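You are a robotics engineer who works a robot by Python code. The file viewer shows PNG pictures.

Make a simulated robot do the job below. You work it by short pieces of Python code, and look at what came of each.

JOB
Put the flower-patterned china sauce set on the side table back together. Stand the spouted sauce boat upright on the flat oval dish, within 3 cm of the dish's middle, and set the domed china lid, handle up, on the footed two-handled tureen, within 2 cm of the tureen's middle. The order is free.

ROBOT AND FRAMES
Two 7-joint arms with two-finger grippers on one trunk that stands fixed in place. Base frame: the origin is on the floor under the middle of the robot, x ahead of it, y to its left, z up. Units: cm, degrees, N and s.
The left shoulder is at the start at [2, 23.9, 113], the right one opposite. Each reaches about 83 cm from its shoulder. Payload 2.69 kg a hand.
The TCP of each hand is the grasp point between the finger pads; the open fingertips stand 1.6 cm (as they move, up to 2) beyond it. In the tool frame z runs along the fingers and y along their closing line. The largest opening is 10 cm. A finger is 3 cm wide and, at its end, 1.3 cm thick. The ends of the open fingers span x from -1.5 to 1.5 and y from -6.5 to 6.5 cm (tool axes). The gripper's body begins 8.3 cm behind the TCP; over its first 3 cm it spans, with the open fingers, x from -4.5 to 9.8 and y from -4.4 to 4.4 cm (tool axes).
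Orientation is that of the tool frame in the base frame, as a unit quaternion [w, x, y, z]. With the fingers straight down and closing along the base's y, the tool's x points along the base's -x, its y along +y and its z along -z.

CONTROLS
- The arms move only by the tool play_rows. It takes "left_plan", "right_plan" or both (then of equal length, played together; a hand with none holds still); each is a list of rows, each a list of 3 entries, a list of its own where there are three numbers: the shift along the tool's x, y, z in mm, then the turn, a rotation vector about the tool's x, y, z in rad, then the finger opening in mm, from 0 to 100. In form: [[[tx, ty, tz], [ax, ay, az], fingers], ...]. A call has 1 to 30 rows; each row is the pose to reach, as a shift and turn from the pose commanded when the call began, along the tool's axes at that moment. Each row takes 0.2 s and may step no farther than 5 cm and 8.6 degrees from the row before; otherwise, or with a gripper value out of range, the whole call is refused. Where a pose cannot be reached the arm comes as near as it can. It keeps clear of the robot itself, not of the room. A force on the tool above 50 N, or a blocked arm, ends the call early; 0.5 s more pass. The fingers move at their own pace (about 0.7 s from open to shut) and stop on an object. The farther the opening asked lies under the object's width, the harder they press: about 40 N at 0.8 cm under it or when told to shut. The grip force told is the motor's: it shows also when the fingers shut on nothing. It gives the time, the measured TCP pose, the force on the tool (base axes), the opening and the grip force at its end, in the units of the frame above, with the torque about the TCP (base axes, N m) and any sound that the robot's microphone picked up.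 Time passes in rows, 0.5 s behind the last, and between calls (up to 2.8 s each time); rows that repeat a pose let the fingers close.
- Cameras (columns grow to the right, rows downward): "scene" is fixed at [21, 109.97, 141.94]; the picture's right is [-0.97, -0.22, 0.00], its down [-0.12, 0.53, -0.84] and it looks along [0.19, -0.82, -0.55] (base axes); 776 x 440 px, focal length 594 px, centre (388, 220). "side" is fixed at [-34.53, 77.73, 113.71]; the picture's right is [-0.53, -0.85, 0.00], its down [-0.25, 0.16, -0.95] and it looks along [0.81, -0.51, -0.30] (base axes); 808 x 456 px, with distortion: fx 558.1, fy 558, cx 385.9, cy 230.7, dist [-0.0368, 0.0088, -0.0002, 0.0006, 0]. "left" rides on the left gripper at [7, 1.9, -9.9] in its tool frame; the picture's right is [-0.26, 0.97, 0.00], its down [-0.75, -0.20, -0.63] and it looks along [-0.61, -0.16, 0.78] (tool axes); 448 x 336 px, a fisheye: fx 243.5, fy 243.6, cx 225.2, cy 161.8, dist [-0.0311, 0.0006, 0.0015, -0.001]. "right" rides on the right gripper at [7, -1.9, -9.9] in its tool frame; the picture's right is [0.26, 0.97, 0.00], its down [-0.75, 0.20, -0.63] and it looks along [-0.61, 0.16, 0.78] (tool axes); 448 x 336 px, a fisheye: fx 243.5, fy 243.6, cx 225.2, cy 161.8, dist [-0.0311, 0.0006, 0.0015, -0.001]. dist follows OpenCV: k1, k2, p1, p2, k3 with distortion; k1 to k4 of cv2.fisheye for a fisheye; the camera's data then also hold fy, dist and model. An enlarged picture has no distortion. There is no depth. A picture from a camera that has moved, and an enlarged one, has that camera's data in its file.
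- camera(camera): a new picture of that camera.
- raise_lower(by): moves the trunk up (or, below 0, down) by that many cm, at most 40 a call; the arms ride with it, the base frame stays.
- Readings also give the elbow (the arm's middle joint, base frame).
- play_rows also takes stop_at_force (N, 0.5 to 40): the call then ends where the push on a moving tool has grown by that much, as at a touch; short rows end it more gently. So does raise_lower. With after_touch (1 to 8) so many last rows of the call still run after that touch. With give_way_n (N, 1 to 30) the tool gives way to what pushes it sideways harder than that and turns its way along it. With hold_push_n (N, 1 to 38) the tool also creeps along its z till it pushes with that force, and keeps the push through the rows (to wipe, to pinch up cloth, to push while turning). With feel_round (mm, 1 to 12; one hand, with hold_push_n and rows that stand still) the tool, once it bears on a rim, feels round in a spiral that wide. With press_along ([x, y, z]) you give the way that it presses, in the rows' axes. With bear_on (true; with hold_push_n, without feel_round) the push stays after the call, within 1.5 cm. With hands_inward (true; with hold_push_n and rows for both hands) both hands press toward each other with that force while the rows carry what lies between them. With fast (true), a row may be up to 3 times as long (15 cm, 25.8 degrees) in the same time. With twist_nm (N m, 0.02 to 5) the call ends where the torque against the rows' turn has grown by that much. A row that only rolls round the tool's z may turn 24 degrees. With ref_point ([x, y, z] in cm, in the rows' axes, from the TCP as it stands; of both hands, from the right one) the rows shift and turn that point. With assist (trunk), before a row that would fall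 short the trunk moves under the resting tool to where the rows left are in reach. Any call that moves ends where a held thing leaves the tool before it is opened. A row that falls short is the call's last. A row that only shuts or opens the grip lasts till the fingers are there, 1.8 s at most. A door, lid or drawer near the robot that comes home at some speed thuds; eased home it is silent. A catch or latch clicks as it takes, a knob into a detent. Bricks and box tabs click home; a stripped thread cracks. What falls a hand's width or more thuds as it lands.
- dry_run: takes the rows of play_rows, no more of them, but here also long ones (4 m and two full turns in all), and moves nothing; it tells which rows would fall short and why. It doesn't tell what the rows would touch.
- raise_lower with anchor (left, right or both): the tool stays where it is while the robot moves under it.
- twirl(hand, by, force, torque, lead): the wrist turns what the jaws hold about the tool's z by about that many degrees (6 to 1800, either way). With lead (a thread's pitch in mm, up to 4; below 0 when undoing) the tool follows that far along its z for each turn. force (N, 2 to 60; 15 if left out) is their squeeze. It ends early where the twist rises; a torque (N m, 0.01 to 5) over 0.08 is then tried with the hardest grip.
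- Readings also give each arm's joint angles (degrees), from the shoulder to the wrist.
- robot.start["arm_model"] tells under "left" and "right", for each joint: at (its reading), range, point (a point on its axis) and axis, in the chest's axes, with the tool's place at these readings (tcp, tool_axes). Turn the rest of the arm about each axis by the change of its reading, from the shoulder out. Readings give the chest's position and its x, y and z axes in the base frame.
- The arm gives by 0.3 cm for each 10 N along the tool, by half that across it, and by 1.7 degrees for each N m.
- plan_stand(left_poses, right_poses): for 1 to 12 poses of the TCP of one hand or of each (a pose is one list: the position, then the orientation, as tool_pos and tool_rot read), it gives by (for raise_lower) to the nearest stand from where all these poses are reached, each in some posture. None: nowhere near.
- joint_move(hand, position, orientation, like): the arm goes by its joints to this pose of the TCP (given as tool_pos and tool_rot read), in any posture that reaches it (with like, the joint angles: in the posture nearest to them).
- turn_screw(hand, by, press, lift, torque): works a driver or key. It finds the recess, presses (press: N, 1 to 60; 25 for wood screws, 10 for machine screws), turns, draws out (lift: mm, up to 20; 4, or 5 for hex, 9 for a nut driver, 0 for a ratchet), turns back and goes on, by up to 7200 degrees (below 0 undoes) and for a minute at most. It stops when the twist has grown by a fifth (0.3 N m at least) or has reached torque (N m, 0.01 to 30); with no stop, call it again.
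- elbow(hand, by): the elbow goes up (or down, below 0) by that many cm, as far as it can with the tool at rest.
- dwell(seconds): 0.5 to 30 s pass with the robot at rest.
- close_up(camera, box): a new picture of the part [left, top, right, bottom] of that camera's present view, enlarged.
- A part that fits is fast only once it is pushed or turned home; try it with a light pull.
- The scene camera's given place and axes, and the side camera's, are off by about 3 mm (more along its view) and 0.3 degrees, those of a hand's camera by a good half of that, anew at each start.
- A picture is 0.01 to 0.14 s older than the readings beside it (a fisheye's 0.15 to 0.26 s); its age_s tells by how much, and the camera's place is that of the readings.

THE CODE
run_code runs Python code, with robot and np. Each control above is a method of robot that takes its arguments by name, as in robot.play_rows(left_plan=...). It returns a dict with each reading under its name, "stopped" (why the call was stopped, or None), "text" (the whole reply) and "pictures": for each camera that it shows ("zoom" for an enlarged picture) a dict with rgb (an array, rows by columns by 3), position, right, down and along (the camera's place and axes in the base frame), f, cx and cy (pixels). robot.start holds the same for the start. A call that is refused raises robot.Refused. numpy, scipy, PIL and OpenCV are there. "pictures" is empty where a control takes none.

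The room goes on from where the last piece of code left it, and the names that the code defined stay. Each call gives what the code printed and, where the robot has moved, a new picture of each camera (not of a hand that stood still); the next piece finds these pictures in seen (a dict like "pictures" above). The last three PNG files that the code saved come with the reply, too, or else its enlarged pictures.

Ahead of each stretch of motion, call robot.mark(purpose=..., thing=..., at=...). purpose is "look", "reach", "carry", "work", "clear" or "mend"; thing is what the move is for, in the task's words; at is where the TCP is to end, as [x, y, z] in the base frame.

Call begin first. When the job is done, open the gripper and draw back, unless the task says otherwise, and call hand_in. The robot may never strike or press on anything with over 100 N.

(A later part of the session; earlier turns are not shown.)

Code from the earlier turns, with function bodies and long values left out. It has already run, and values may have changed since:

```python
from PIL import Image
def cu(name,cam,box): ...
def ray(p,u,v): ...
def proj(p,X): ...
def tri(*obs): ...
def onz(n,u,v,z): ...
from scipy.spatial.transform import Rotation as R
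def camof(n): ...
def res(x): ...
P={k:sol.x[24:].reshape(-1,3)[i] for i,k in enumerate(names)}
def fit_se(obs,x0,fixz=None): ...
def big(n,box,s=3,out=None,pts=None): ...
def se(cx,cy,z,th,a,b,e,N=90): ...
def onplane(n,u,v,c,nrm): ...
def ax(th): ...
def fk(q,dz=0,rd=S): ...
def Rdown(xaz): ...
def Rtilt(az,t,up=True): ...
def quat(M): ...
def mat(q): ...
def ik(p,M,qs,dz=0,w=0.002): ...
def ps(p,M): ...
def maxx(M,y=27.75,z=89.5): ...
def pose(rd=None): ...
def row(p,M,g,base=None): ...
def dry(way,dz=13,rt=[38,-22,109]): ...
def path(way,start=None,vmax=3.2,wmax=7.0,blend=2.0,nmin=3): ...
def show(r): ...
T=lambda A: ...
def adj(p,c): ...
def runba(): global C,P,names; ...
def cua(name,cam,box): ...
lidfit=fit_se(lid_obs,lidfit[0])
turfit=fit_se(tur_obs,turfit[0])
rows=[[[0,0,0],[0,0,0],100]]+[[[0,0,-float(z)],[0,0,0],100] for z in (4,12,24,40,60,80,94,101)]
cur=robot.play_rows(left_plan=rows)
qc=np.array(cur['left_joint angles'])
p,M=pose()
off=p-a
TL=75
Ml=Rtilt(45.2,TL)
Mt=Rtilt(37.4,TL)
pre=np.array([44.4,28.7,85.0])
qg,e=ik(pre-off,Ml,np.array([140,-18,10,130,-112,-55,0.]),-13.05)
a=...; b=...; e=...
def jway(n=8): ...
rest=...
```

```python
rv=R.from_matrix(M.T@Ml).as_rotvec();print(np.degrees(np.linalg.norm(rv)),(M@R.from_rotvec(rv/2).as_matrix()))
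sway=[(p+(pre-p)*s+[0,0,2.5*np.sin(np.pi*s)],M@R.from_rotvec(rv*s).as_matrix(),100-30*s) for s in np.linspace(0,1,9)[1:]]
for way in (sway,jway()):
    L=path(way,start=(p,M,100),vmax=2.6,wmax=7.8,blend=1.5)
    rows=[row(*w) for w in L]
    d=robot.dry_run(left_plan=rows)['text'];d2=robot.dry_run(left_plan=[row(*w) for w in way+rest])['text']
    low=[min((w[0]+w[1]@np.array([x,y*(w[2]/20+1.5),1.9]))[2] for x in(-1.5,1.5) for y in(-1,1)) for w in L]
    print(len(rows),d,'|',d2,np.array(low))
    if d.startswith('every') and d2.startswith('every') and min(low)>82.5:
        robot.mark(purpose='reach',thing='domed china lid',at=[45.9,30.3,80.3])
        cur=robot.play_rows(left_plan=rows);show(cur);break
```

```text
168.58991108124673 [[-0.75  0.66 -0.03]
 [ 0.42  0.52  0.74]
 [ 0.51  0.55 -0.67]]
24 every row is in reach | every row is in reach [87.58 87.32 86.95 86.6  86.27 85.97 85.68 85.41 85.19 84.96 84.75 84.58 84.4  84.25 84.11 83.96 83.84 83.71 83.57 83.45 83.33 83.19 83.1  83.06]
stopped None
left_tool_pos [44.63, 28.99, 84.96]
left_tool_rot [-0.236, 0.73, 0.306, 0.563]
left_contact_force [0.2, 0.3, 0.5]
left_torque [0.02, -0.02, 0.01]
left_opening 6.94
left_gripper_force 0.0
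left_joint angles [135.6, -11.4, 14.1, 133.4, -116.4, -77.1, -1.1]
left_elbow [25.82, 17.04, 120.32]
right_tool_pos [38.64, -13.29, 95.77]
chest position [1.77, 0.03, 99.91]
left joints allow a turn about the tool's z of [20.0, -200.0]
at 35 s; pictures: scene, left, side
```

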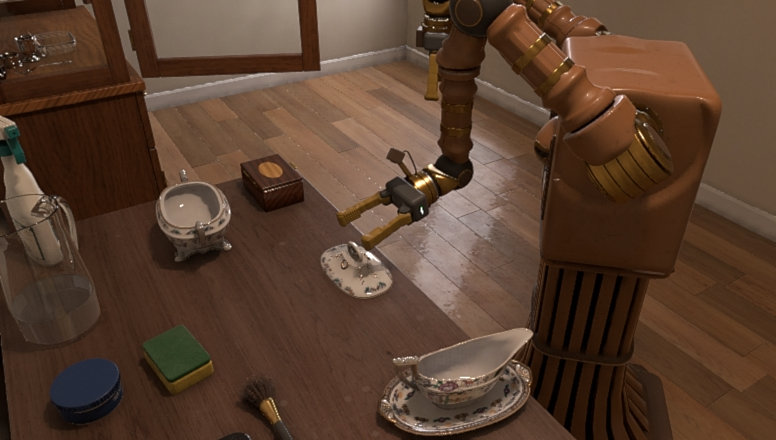

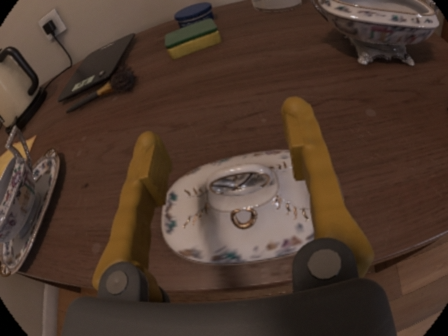

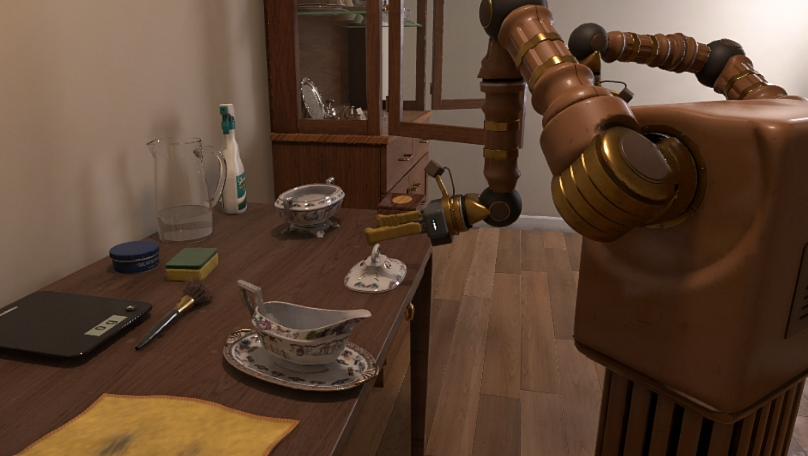

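```python
cua('l4_lid','left',[145,100,335,290]);cua('si_l4','side',[335,205,425,295]);cua('sc_l4','scene',[310,200,410,300]);cua('r_l4','right',[375,120,448,200])
p,M=pose();print(p,M)
lc=np.array([*lidfit[0][:2],80.2]);la,ln=ax(135.2)
def ring(c,a=2.3,b=1.5,th=135.2):
    t=np.linspace(0,2*np.pi,40,endpoint=False);return c+np.outer(a*np.cos(t),ax(th)[0])+np.outer(b*np.sin(t),[0,0,1])
def pads(p,M,op):
    sl=np.tan((op-5.8)/2/7.3)
    A=[[x,s*(op/2+z*sl),z] for s in(-1,1) for x in(-1.15,1.15) for z in np.arange(-2.1,1.0,.3)]+[[x,s*(op/2-2.1*sl),-2.1] for s in(-1,1) for x in np.linspace(-1.15,1.15,7)]
    return np.array(A)@M.T+p
pts=[(se(*lidfit[0]),(0,255,0)),(ring(lc),(255,0,0)),(pads(p,M,6.94),(0,255,255)),(np.array([P['twig%d'%i] for i in(1,2,3,4)]),(0,0,255))]
big('l4_lid',[0,0,448,448],2.3,pts=pts,out='a.png');big('si_l4',[180,0,630,450],2.3,pts=pts,out='b.png')
Image.fromarray(np.hstack([big('sc_l4',[170,0,610,440],2,pts=pts),big('r_l4',[0,0,440,440],2,pts=pts)])).save('c.png')
```

```text
[44.63 28.99 84.96] [[ 0.18  0.71  0.68]
 [ 0.18 -0.7   0.69]
 [ 0.97 -0.   -0.25]]
at 35 s; pictures: a.png, b.png, c.png
```

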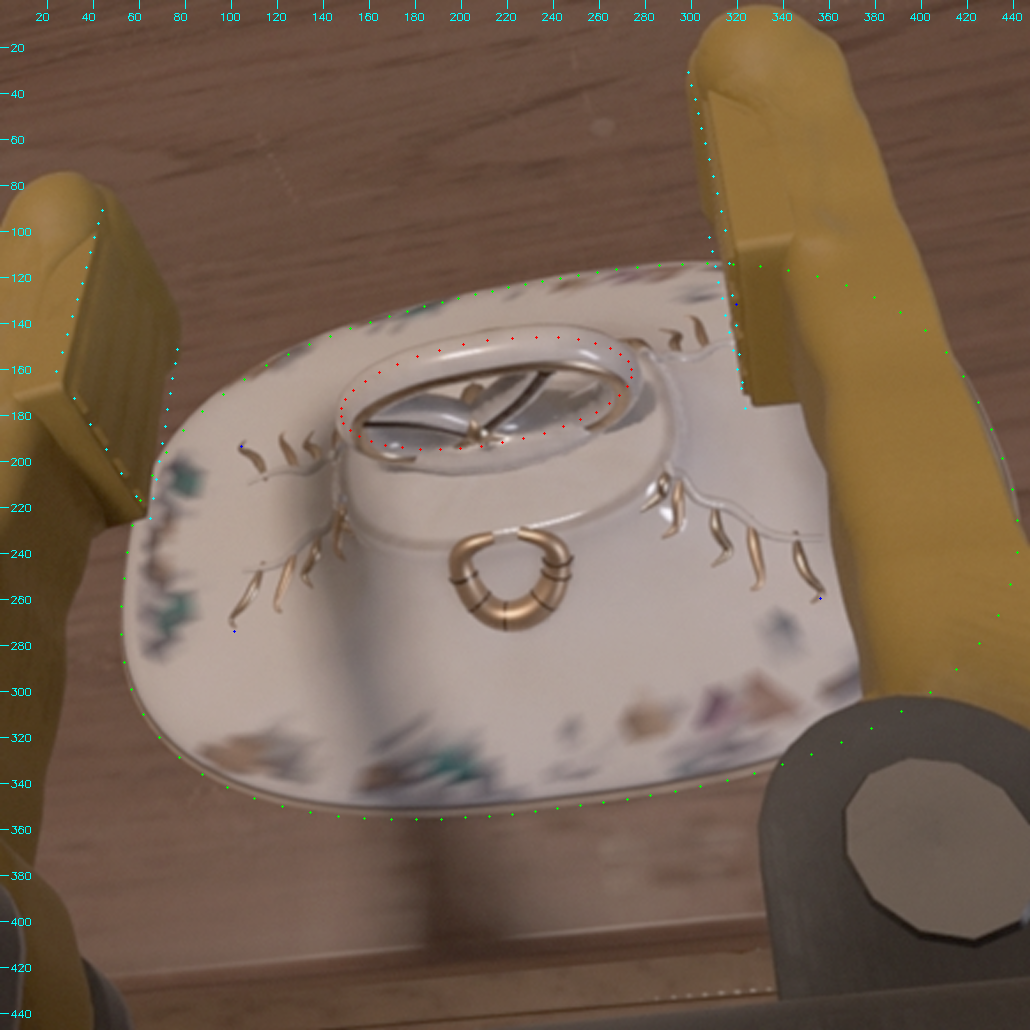

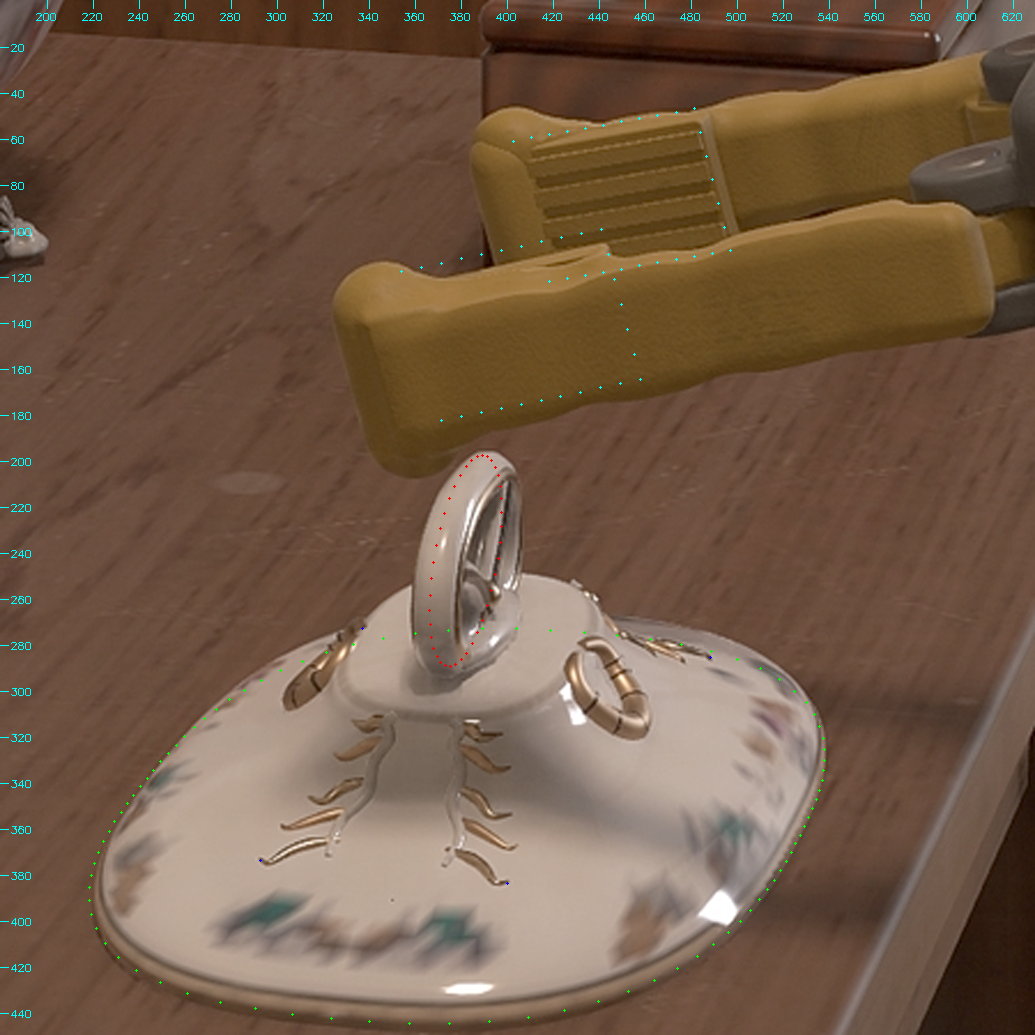

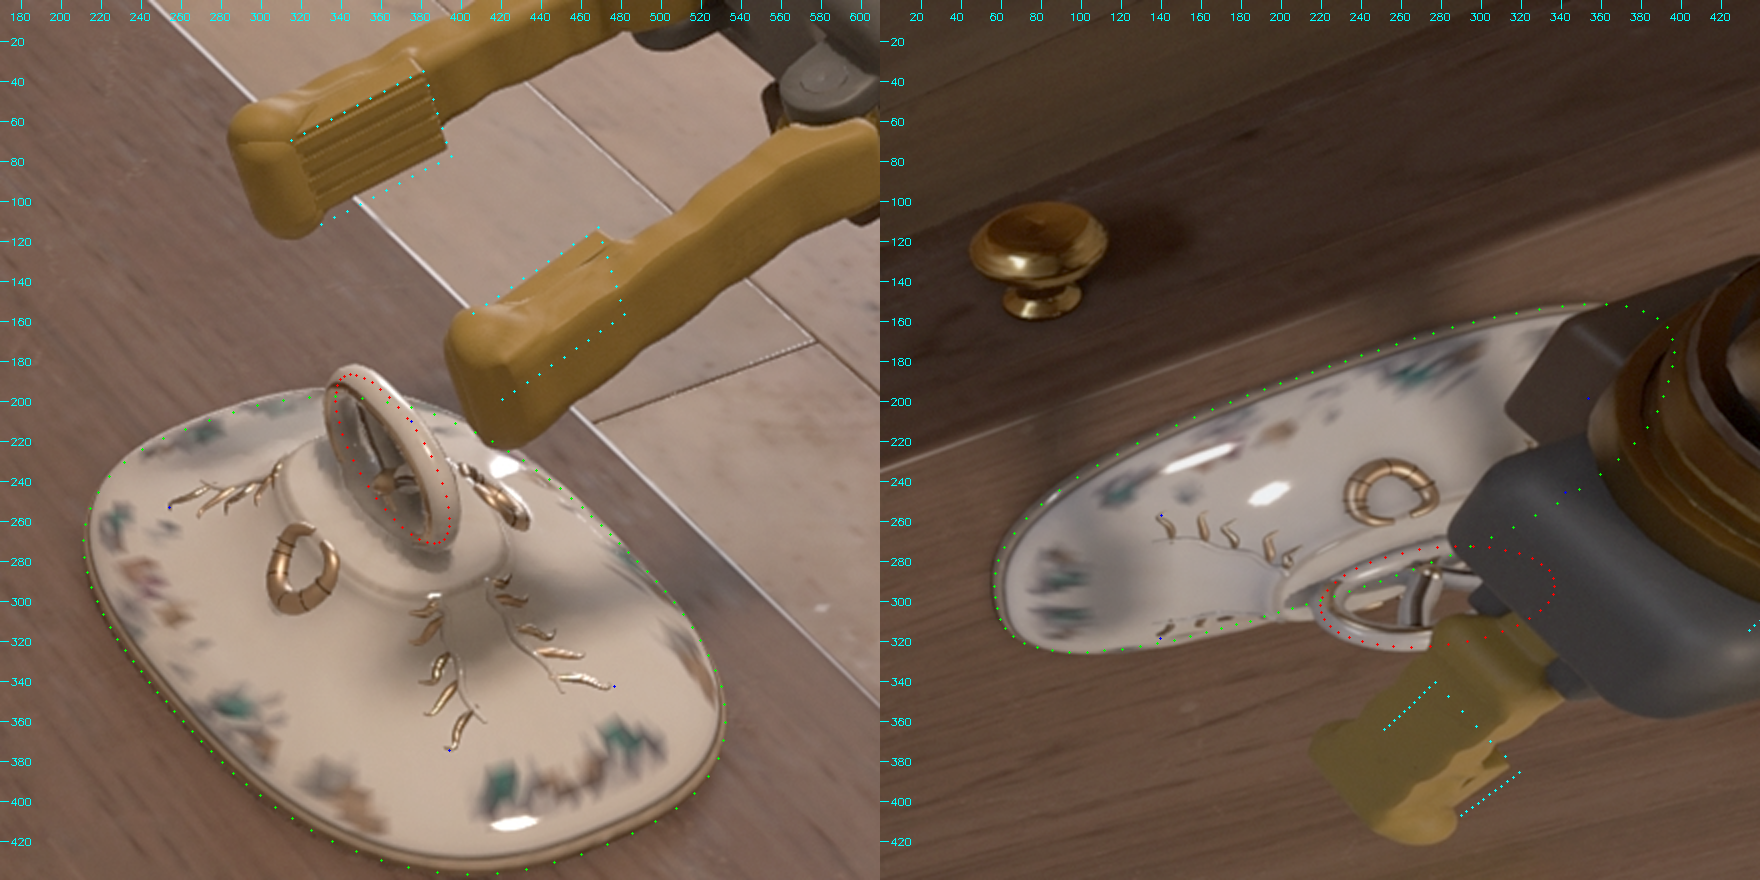

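```python
rc=np.array([45.37,29.70,80.2])
gl=rc-Ml@np.array([-0.3,0,-0.7]);print(gl)
robot.mark(purpose='reach',thing='domed china lid',at=list(gl))
L=path([(gl+[0,0,1.8],Ml,66),(gl,Ml,62)],start=(*pose(),70),vmax=1.2,blend=0.7)
cur=robot.play_rows(left_plan=[row(*w) for w in L],stop_at_force=5);show(cur)
def look_lid(tag,extra=[]):
    cua('l'+tag,'left',[110,20,350,260]);cua('si_'+tag,'side',[335,215,425,300]);cua('sc_'+tag,'scene',[310,210,410,305])
    p,M=pose()
    pts=[(ring(rc,2.33),(255,0,0)),(pads(p,M,cur['left_opening']),(0,255,255))]+extra
    big('l'+tag,[0,0,448,448],2.2,pts=pts,out='a.png')
    Image.fromarray(np.hstack([big('si_'+tag,[170,0,640,440],2,pts=pts),big('sc_'+tag,[170,0,610,440],2,pts=pts)])).save('b.png')
look_lid('5');p,M=pose();print('ring in tool',M.T@(rc-p),np.degrees(R.from_matrix(M@Ml.T).as_rotvec()))
```

```text
[45.9  30.23 80.31]
stopped None
left_tool_pos [45.8, 30.07, 80.31]
left_tool_rot [-0.235, 0.732, 0.305, 0.562]
left_contact_force [0.3, 0.0, -0.2]
left_torque [0.01, 0.01, 0.0]
left_opening 6.32
left_gripper_force 0.1
left_joint angles [125.7, -12.1, 9.4, 128.0, -120.1, -78.1, 3.2]
left_elbow [29.13, 16.43, 115.91]
right_tool_pos [38.63, -13.29, 95.77]
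chest position [1.77, 0.03, 99.91]
left joints allow a turn about the tool's z of [20.0, -210.0]
ring in tool [-0.25 -0.05 -0.52] [0.09 0.01 0.09]
at 38 s; pictures: scene, left, side, a.png, b.png
```

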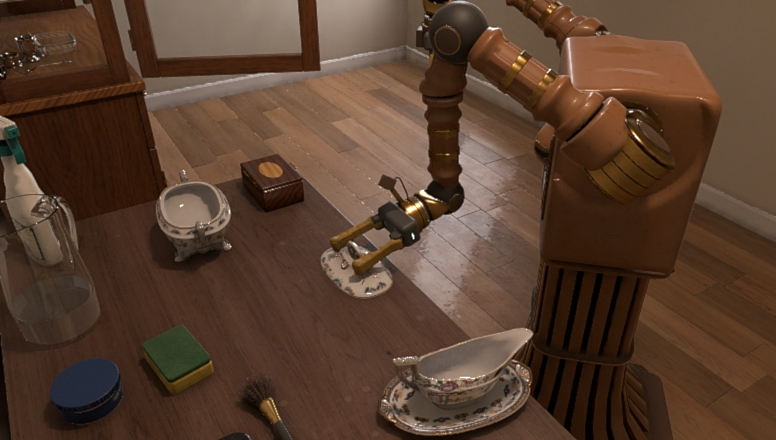

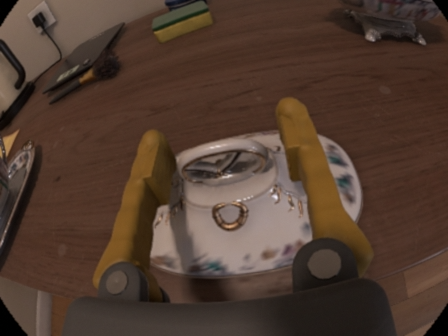

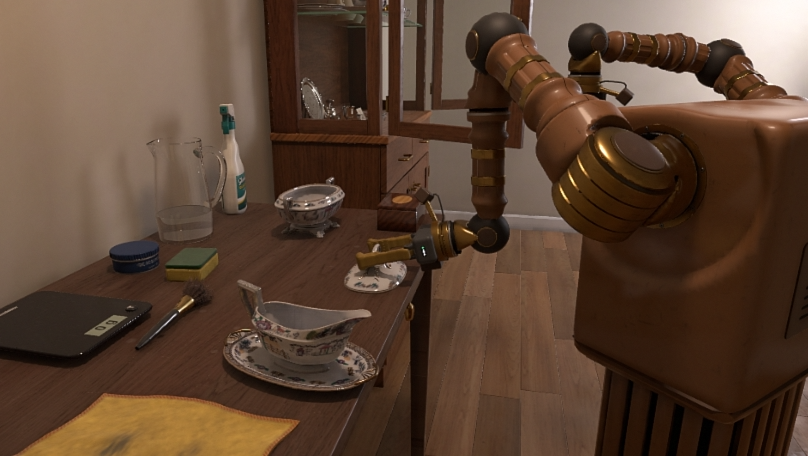

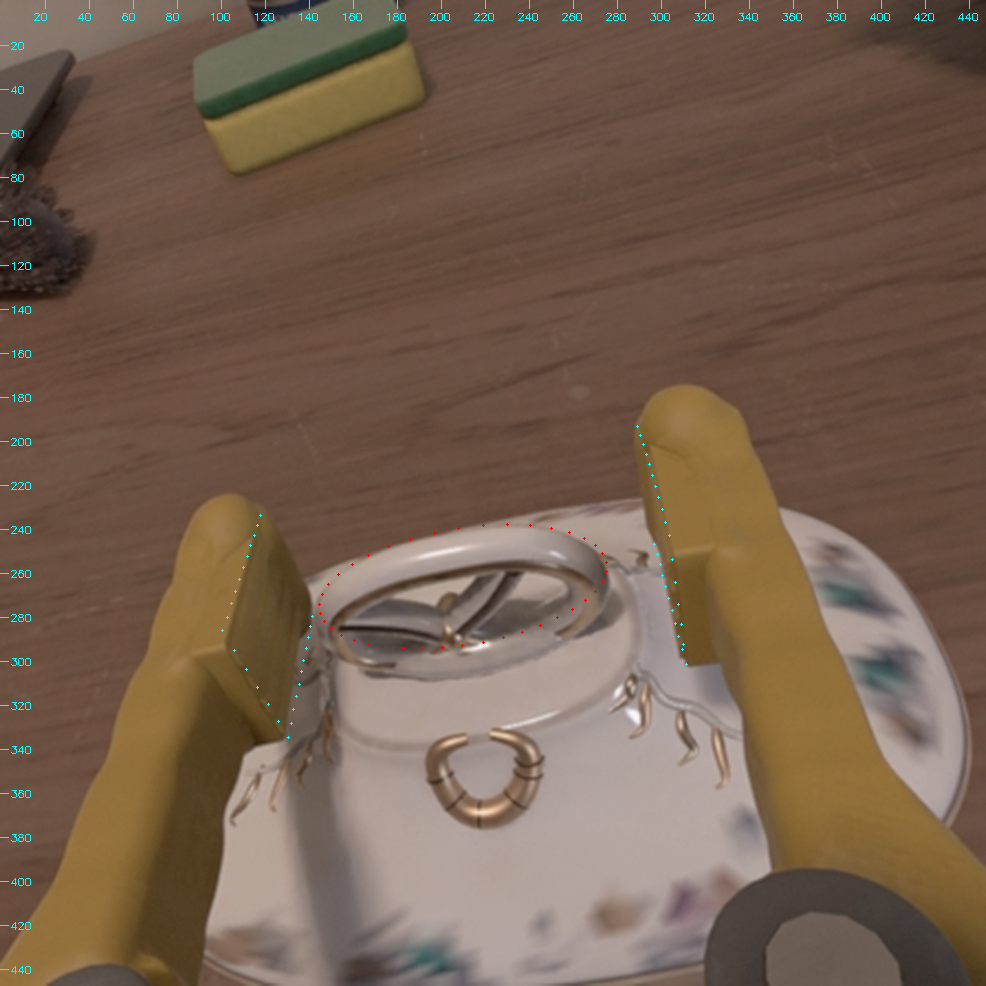

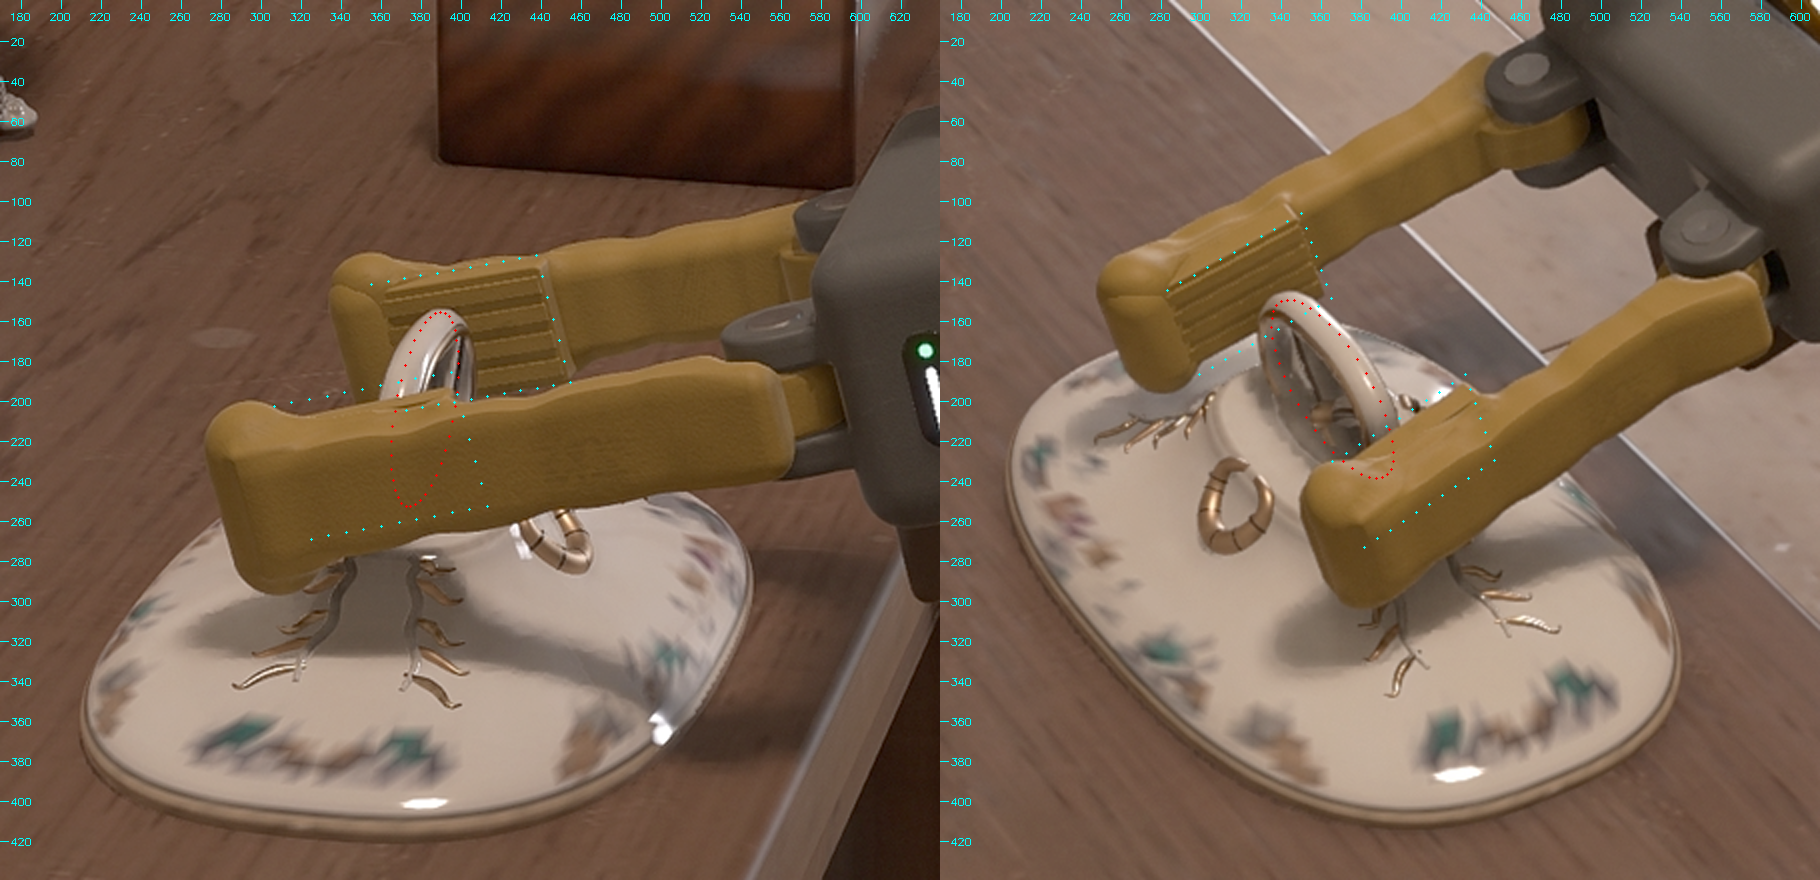

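```python
robot.mark(purpose='reach',thing='domed china lid',at=list(pose()[0]))
cur=robot.play_rows(left_plan=[[[0,0,0],[0,0,0],g] for g in (52,38)]);show(cur)
look_lid('6',[(se(*lidfit[0]),(0,255,0))]);pg,Mg=pose()
```

```text
stopped None
left_tool_pos [45.82, 30.15, 80.37]
left_tool_rot [-0.233, 0.729, 0.307, 0.565]
left_contact_force [-1.8, 1.9, 3.3]
left_torque [-0.11, -0.32, 0.05]
left_opening 4.37
left_gripper_force 23.2
left_joint angles [125.9, -12.0, 9.4, 128.1, -120.3, -78.2, 3.6]
left_elbow [29.08, 16.7, 115.78]
right_tool_pos [38.61, -13.28, 95.77]
chest position [1.74, 0.03, 99.91]
left_mean force [-0.25, 0.38, 1.18]
right_mean force [0.22, 0.17, 0.06]
left joints allow a turn about the tool's z of [20.0, -210.0]
at 39 s; pictures: scene, left, side, a.png, b.png
```

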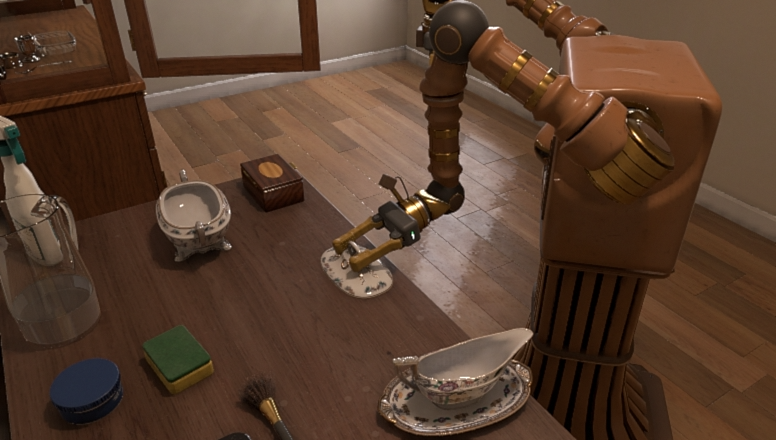

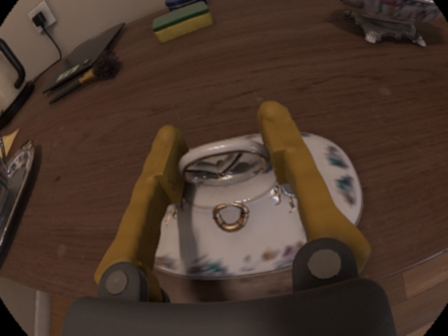

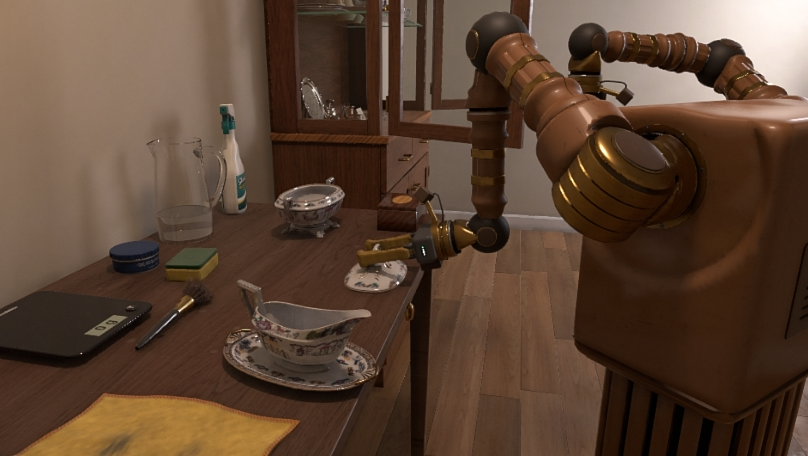

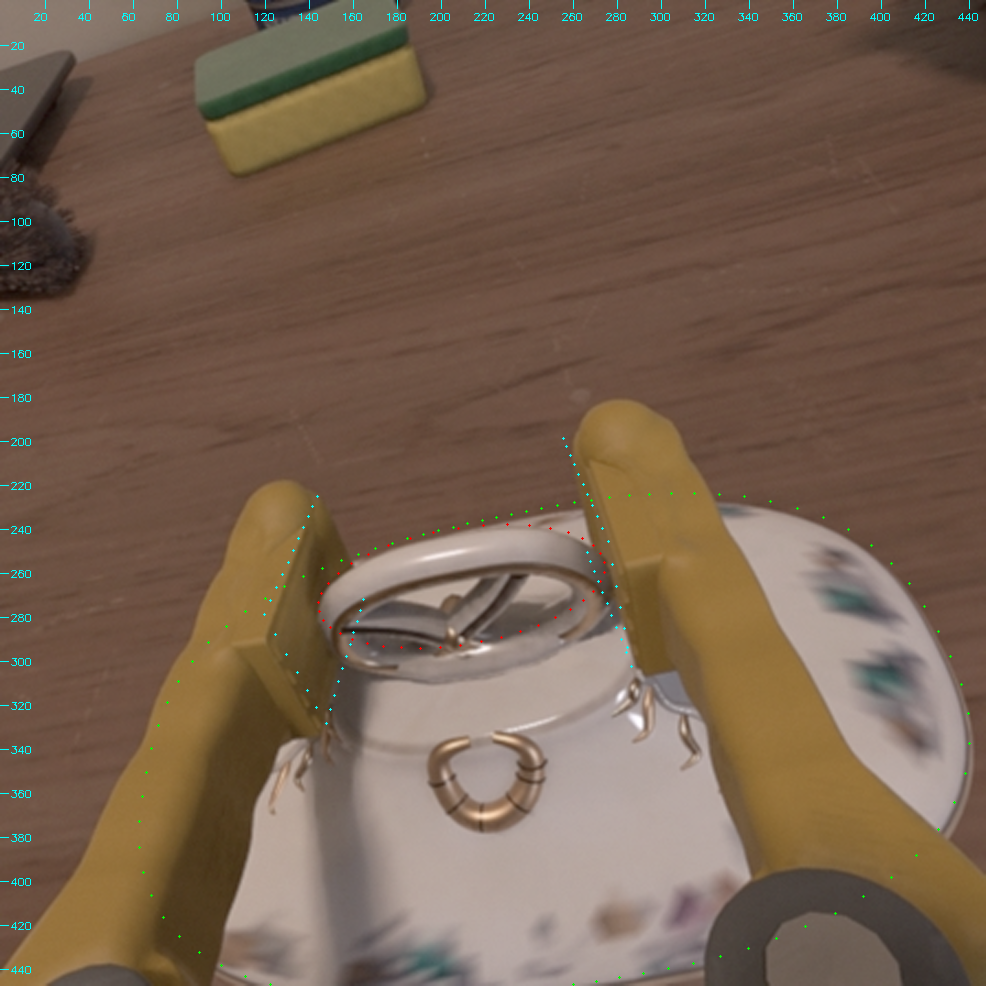

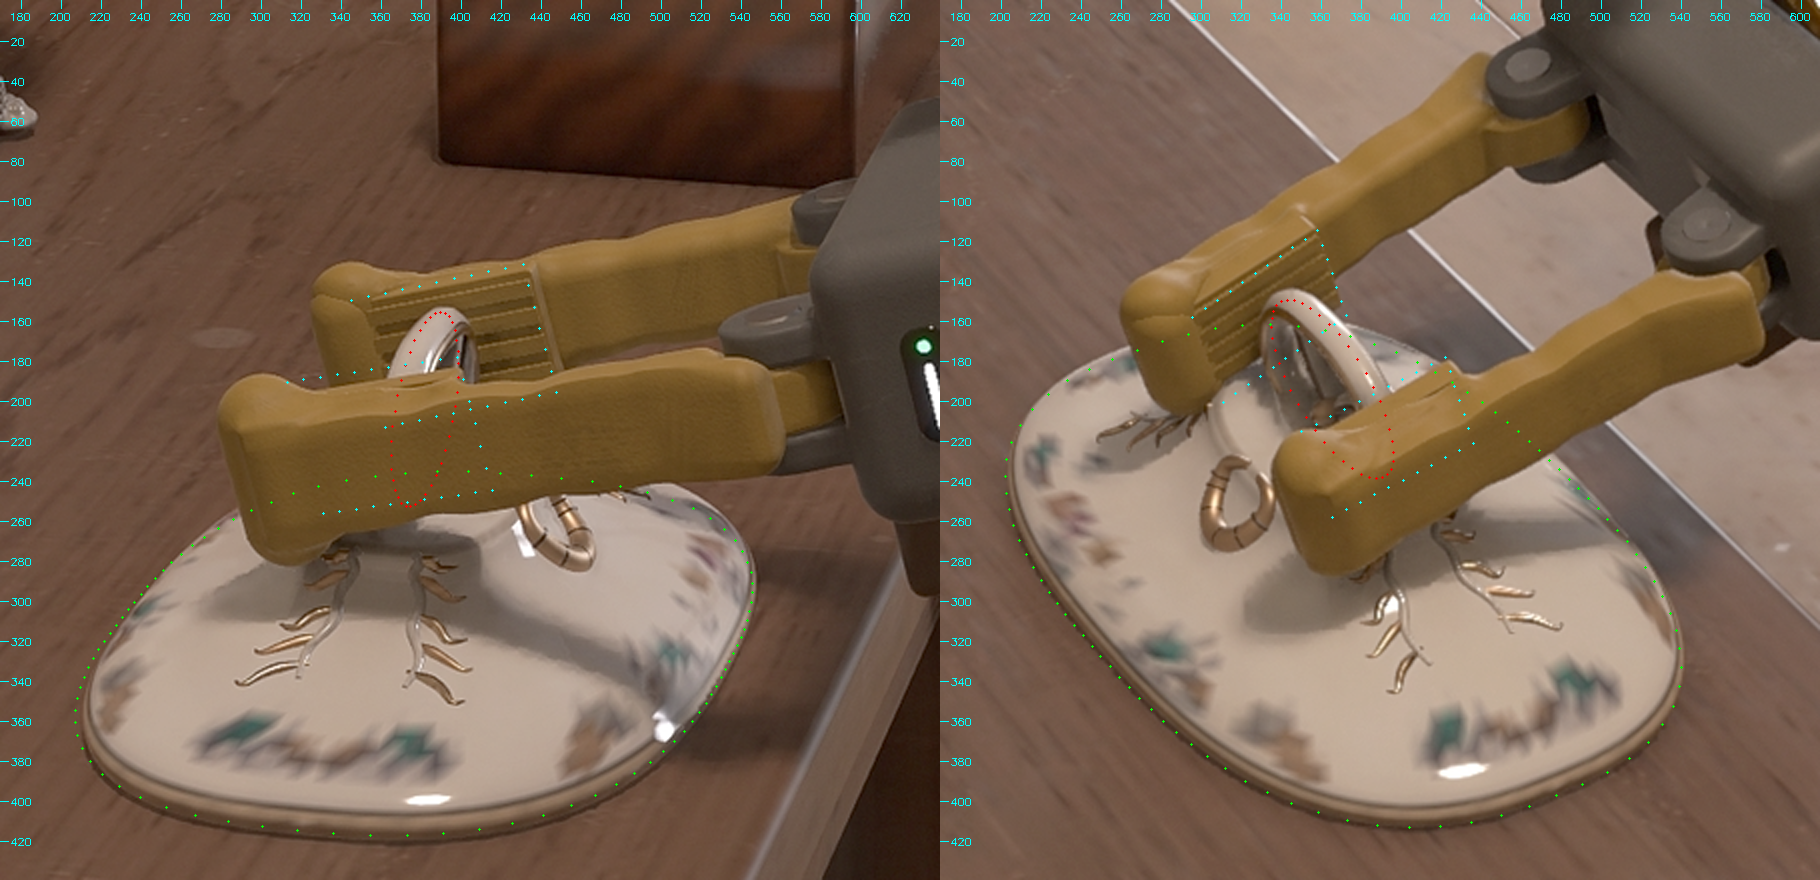

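```python
robot.mark(purpose='carry',thing='domed china lid',at=[77.4,28.1,88.8])
p,M=pose()
cur=robot.play_rows(left_plan=[row(p+[0,0,z],M,38) for z in (.15,.4,.7,1.0,1.2)]);show(cur)
p2,M2=pose();dd=p2-pg
look_lid('7',[(se(*lidfit[0])+dd,(0,255,0))])
```

```text
stopped None
left_tool_pos [45.91, 30.06, 81.56]
left_tool_rot [-0.235, 0.732, 0.307, 0.561]
left_contact_force [-0.9, -0.5, -2.6]
left_torque [0.02, -0.01, 0.01]
left_opening 4.37
left_gripper_force 23.4
left_joint angles [128.4, -11.0, 10.2, 129.1, -120.1, -77.5, 1.4]
left_elbow [28.69, 17.08, 117.14]
right_tool_pos [38.64, -13.28, 95.77]
chest position [1.68, -0.01, 99.79]
left joints allow a turn about the tool's z of [20.0, -210.0]
at 40 s; pictures: scene, left, side, a.png, b.png
```

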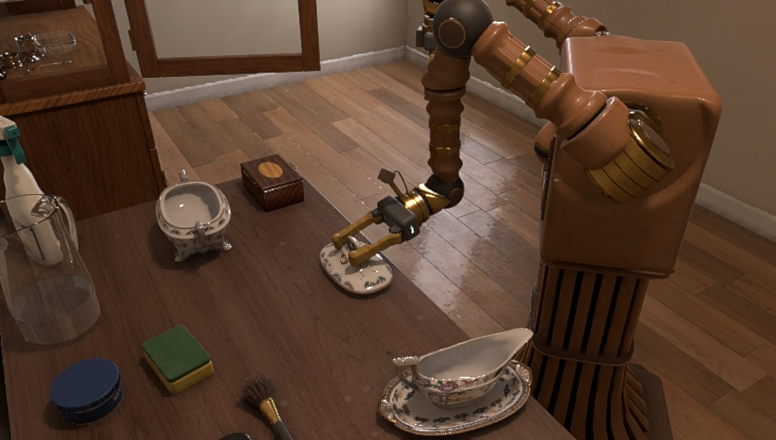

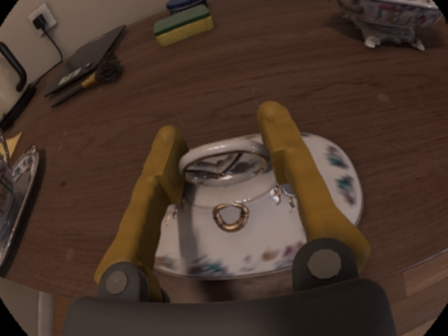

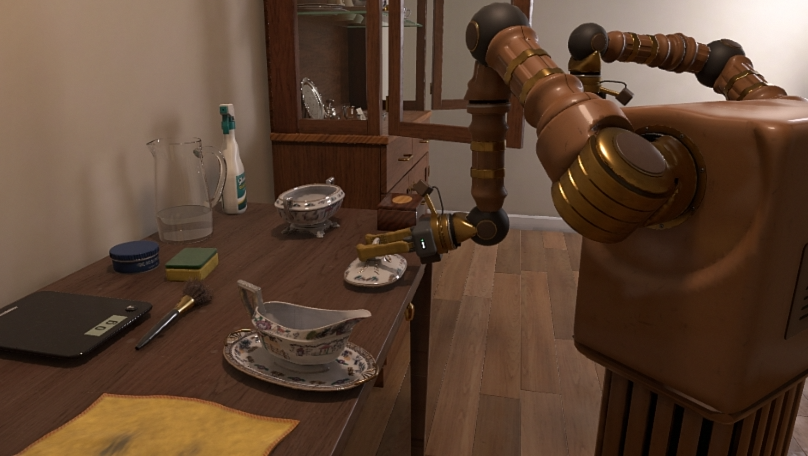

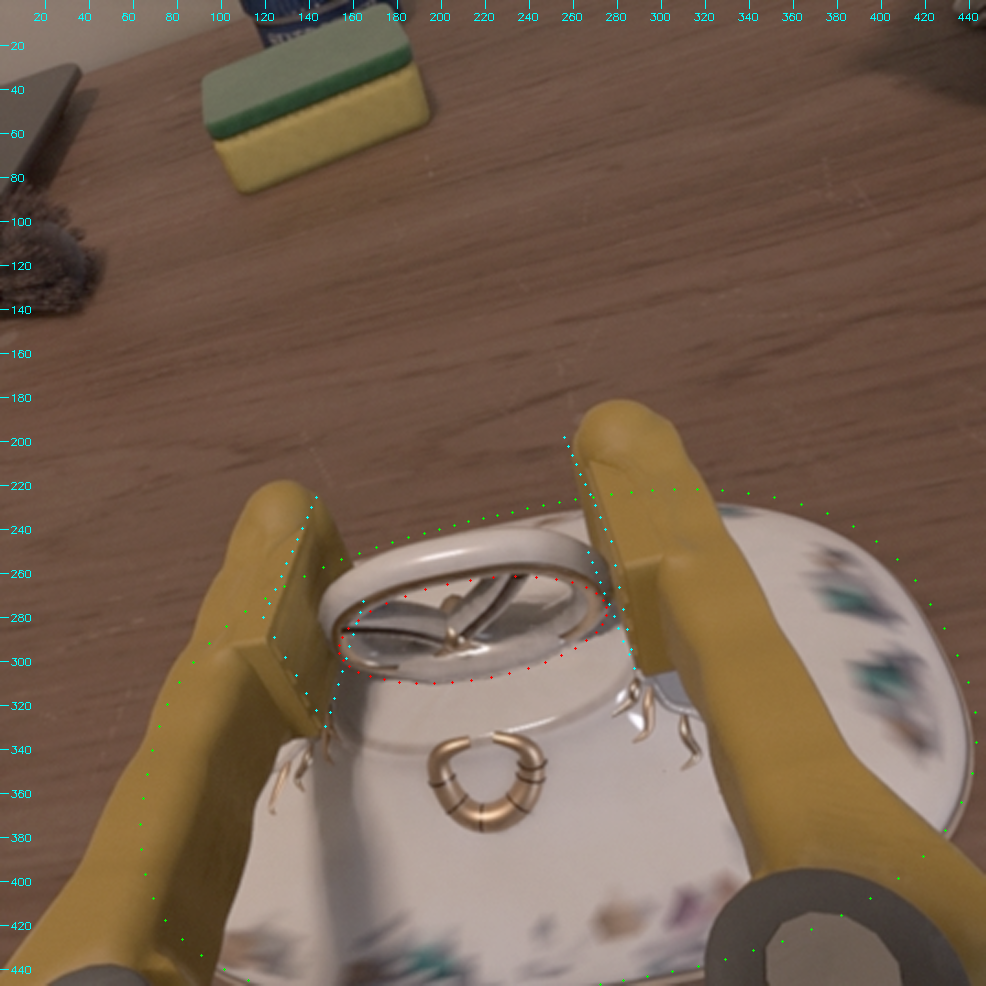

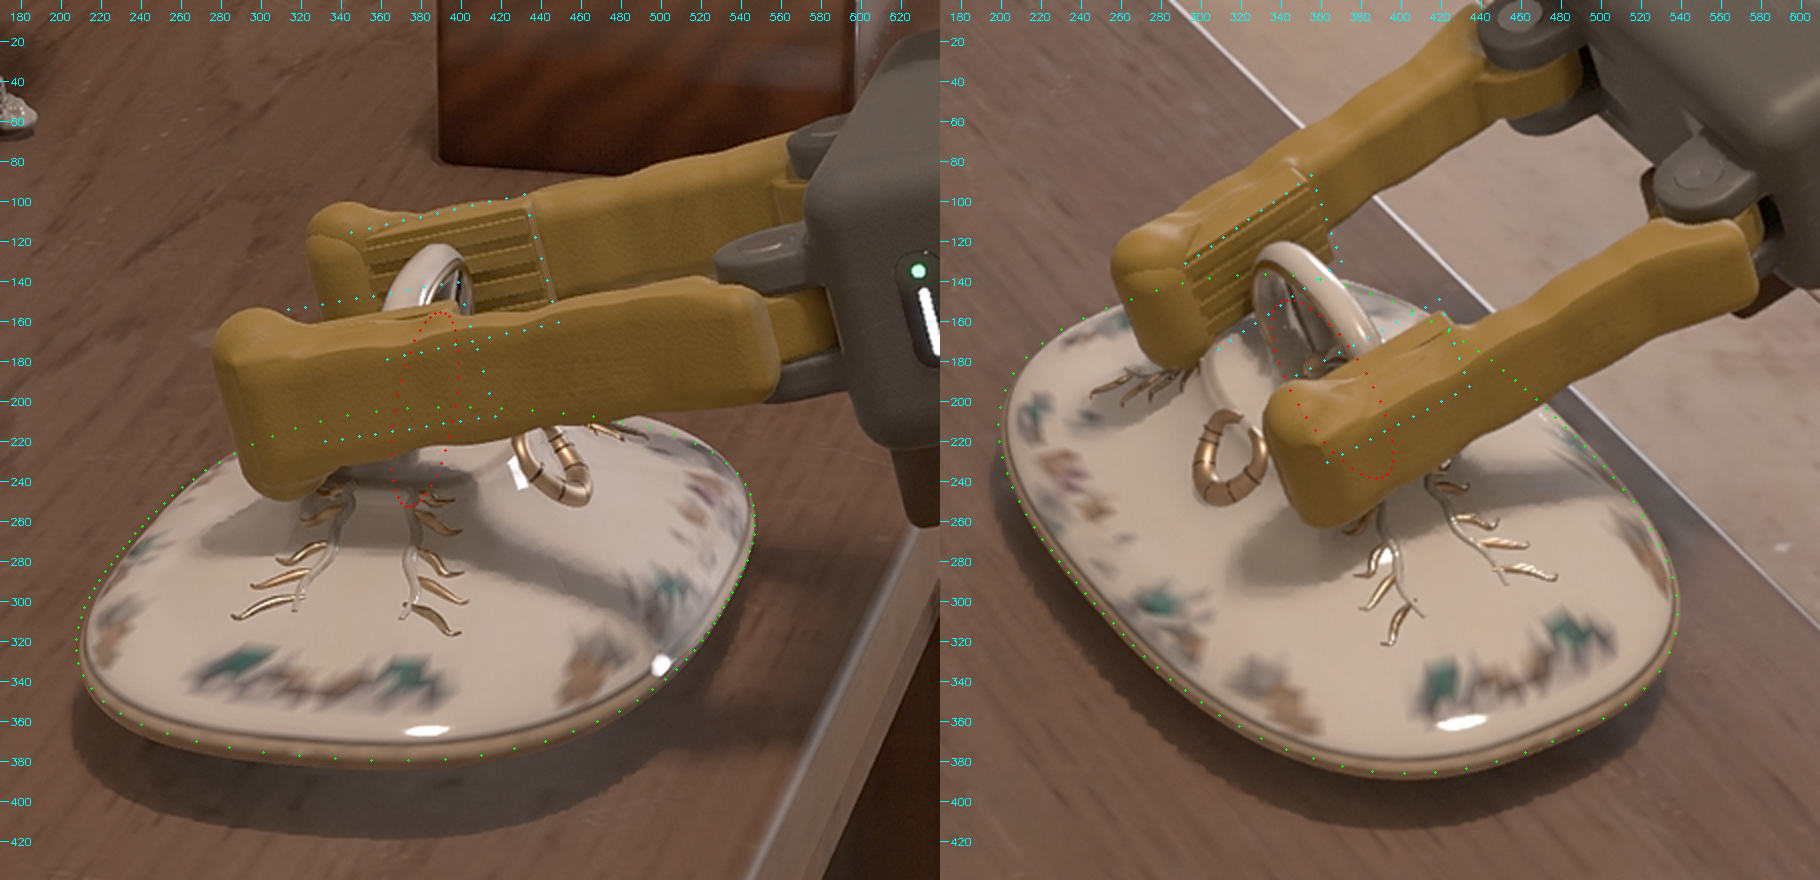

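```python
cua('sc_t8','scene',[148,165,243,245]);cua('si_t8','side',[268,170,352,225])
pts=[(se(*turfit[0]),(0,255,0))]
big('sc_t8',[150,0,630,400],2.4,pts=pts,out='a.png');big('si_t8',[90,30,720,330],2,pts=pts,out='b.png')
Image.fromarray(np.hstack([big('l_tur',[40,110,410,400],2.6,pts=pts),big('r_tur',[20,110,430,400],2.6,pts=pts)])).save('c.png')
```

```text
at 40 s; pictures: a.png, b.png
```

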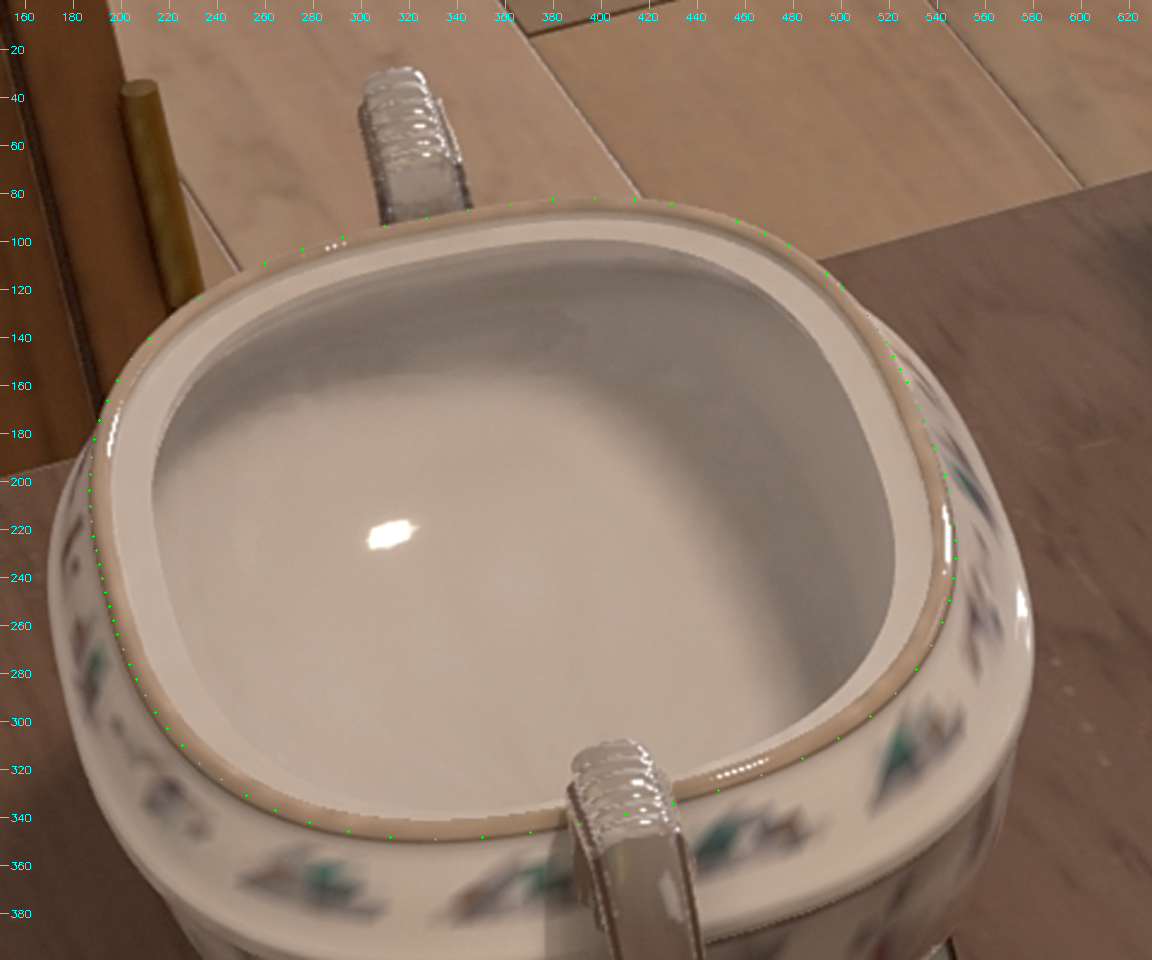

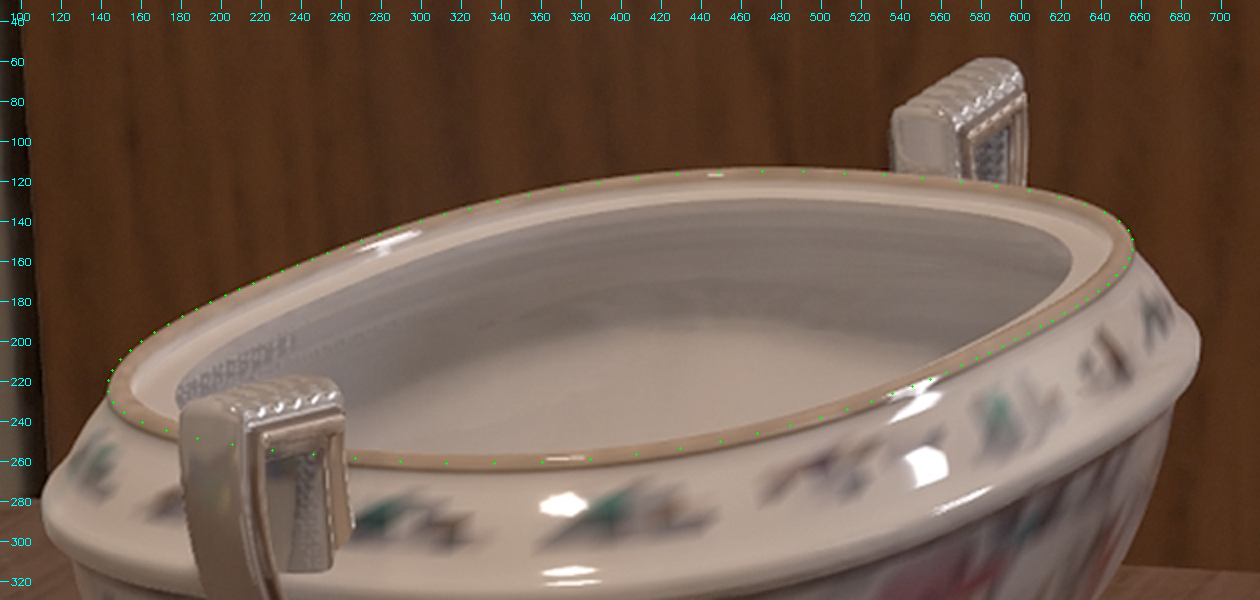

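```python
Mt=Rtilt(37.2,TL);tt=np.array([77.43,28.07,88.9])
robot.mark(purpose='carry',thing='domed china lid',at=list(tt))
L=path([([48,30,84],Rtilt(44.8,TL),38),([60,29.2,91.9],Rtilt(41,TL),38),(tt+[-1.5,0.1,3.0],Mt,38),(tt+[0,0,2.0],Mt,38)],start=(*pose(),38),vmax=1.8,wmax=4,blend=1.2)
rows=[row(*w) for w in L];print(len(rows));d=robot.dry_run(left_plan=rows+[row(tt-[0,0,.5],Mt,38)])['text'];print(d)
def look_t(tag):
    cua('l'+tag,'left',[100,60,380,310]);cua('sc_'+tag,'scene',[145,150,245,245]);cua('si_'+tag,'side',[265,150,355,225])
    p,M=pose();c=p+M@(Ml.T@np.array([-.44,-.44,-4.24]));az=np.degrees(np.arctan2(-M[1,1],-M[0,1]));print('lid',c,az)
    pts=[(se(*turfit[0]),(0,255,0)),(se(*c,az,*lidfit[0][4:]),(255,0,0))]
    big('l'+tag,[0,0,448,448],2.2,pts=pts,out='a.png');big('sc_'+tag,[150,0,630,440],2.2,pts=pts,out='b.png');big('si_'+tag,[110,20,700,400],2,pts=pts,out='c.png')
if d.startswith('every'):
    cur=robot.play_rows(left_plan=rows);show(cur);look_t('9')
```

```text
22
every row is in reach
stopped None
left_tool_pos [77.27, 27.88, 90.94]
left_tool_rot [-0.195, 0.752, 0.25, 0.577]
left_contact_force [-0.8, -0.3, -1.8]
left_torque [-0.02, -0.05, -0.02]
left_opening 4.37
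left_gripper_force 23.2
left_joint angles [112.0, -5.5, 6.7, 51.4, -103.6, -45.8, -62.3]
left_elbow [32.74, 20.51, 109.49]
right_tool_pos [38.65, -13.28, 95.76]
chest position [1.83, -0.04, 99.9]
left joints allow a turn about the tool's z of [100.0, -250.0]
lid [76.76 27.53 86.7 ] 126.98915274425865
at 45 s; pictures: scene, left, side, a.png, b.png, c.png
```

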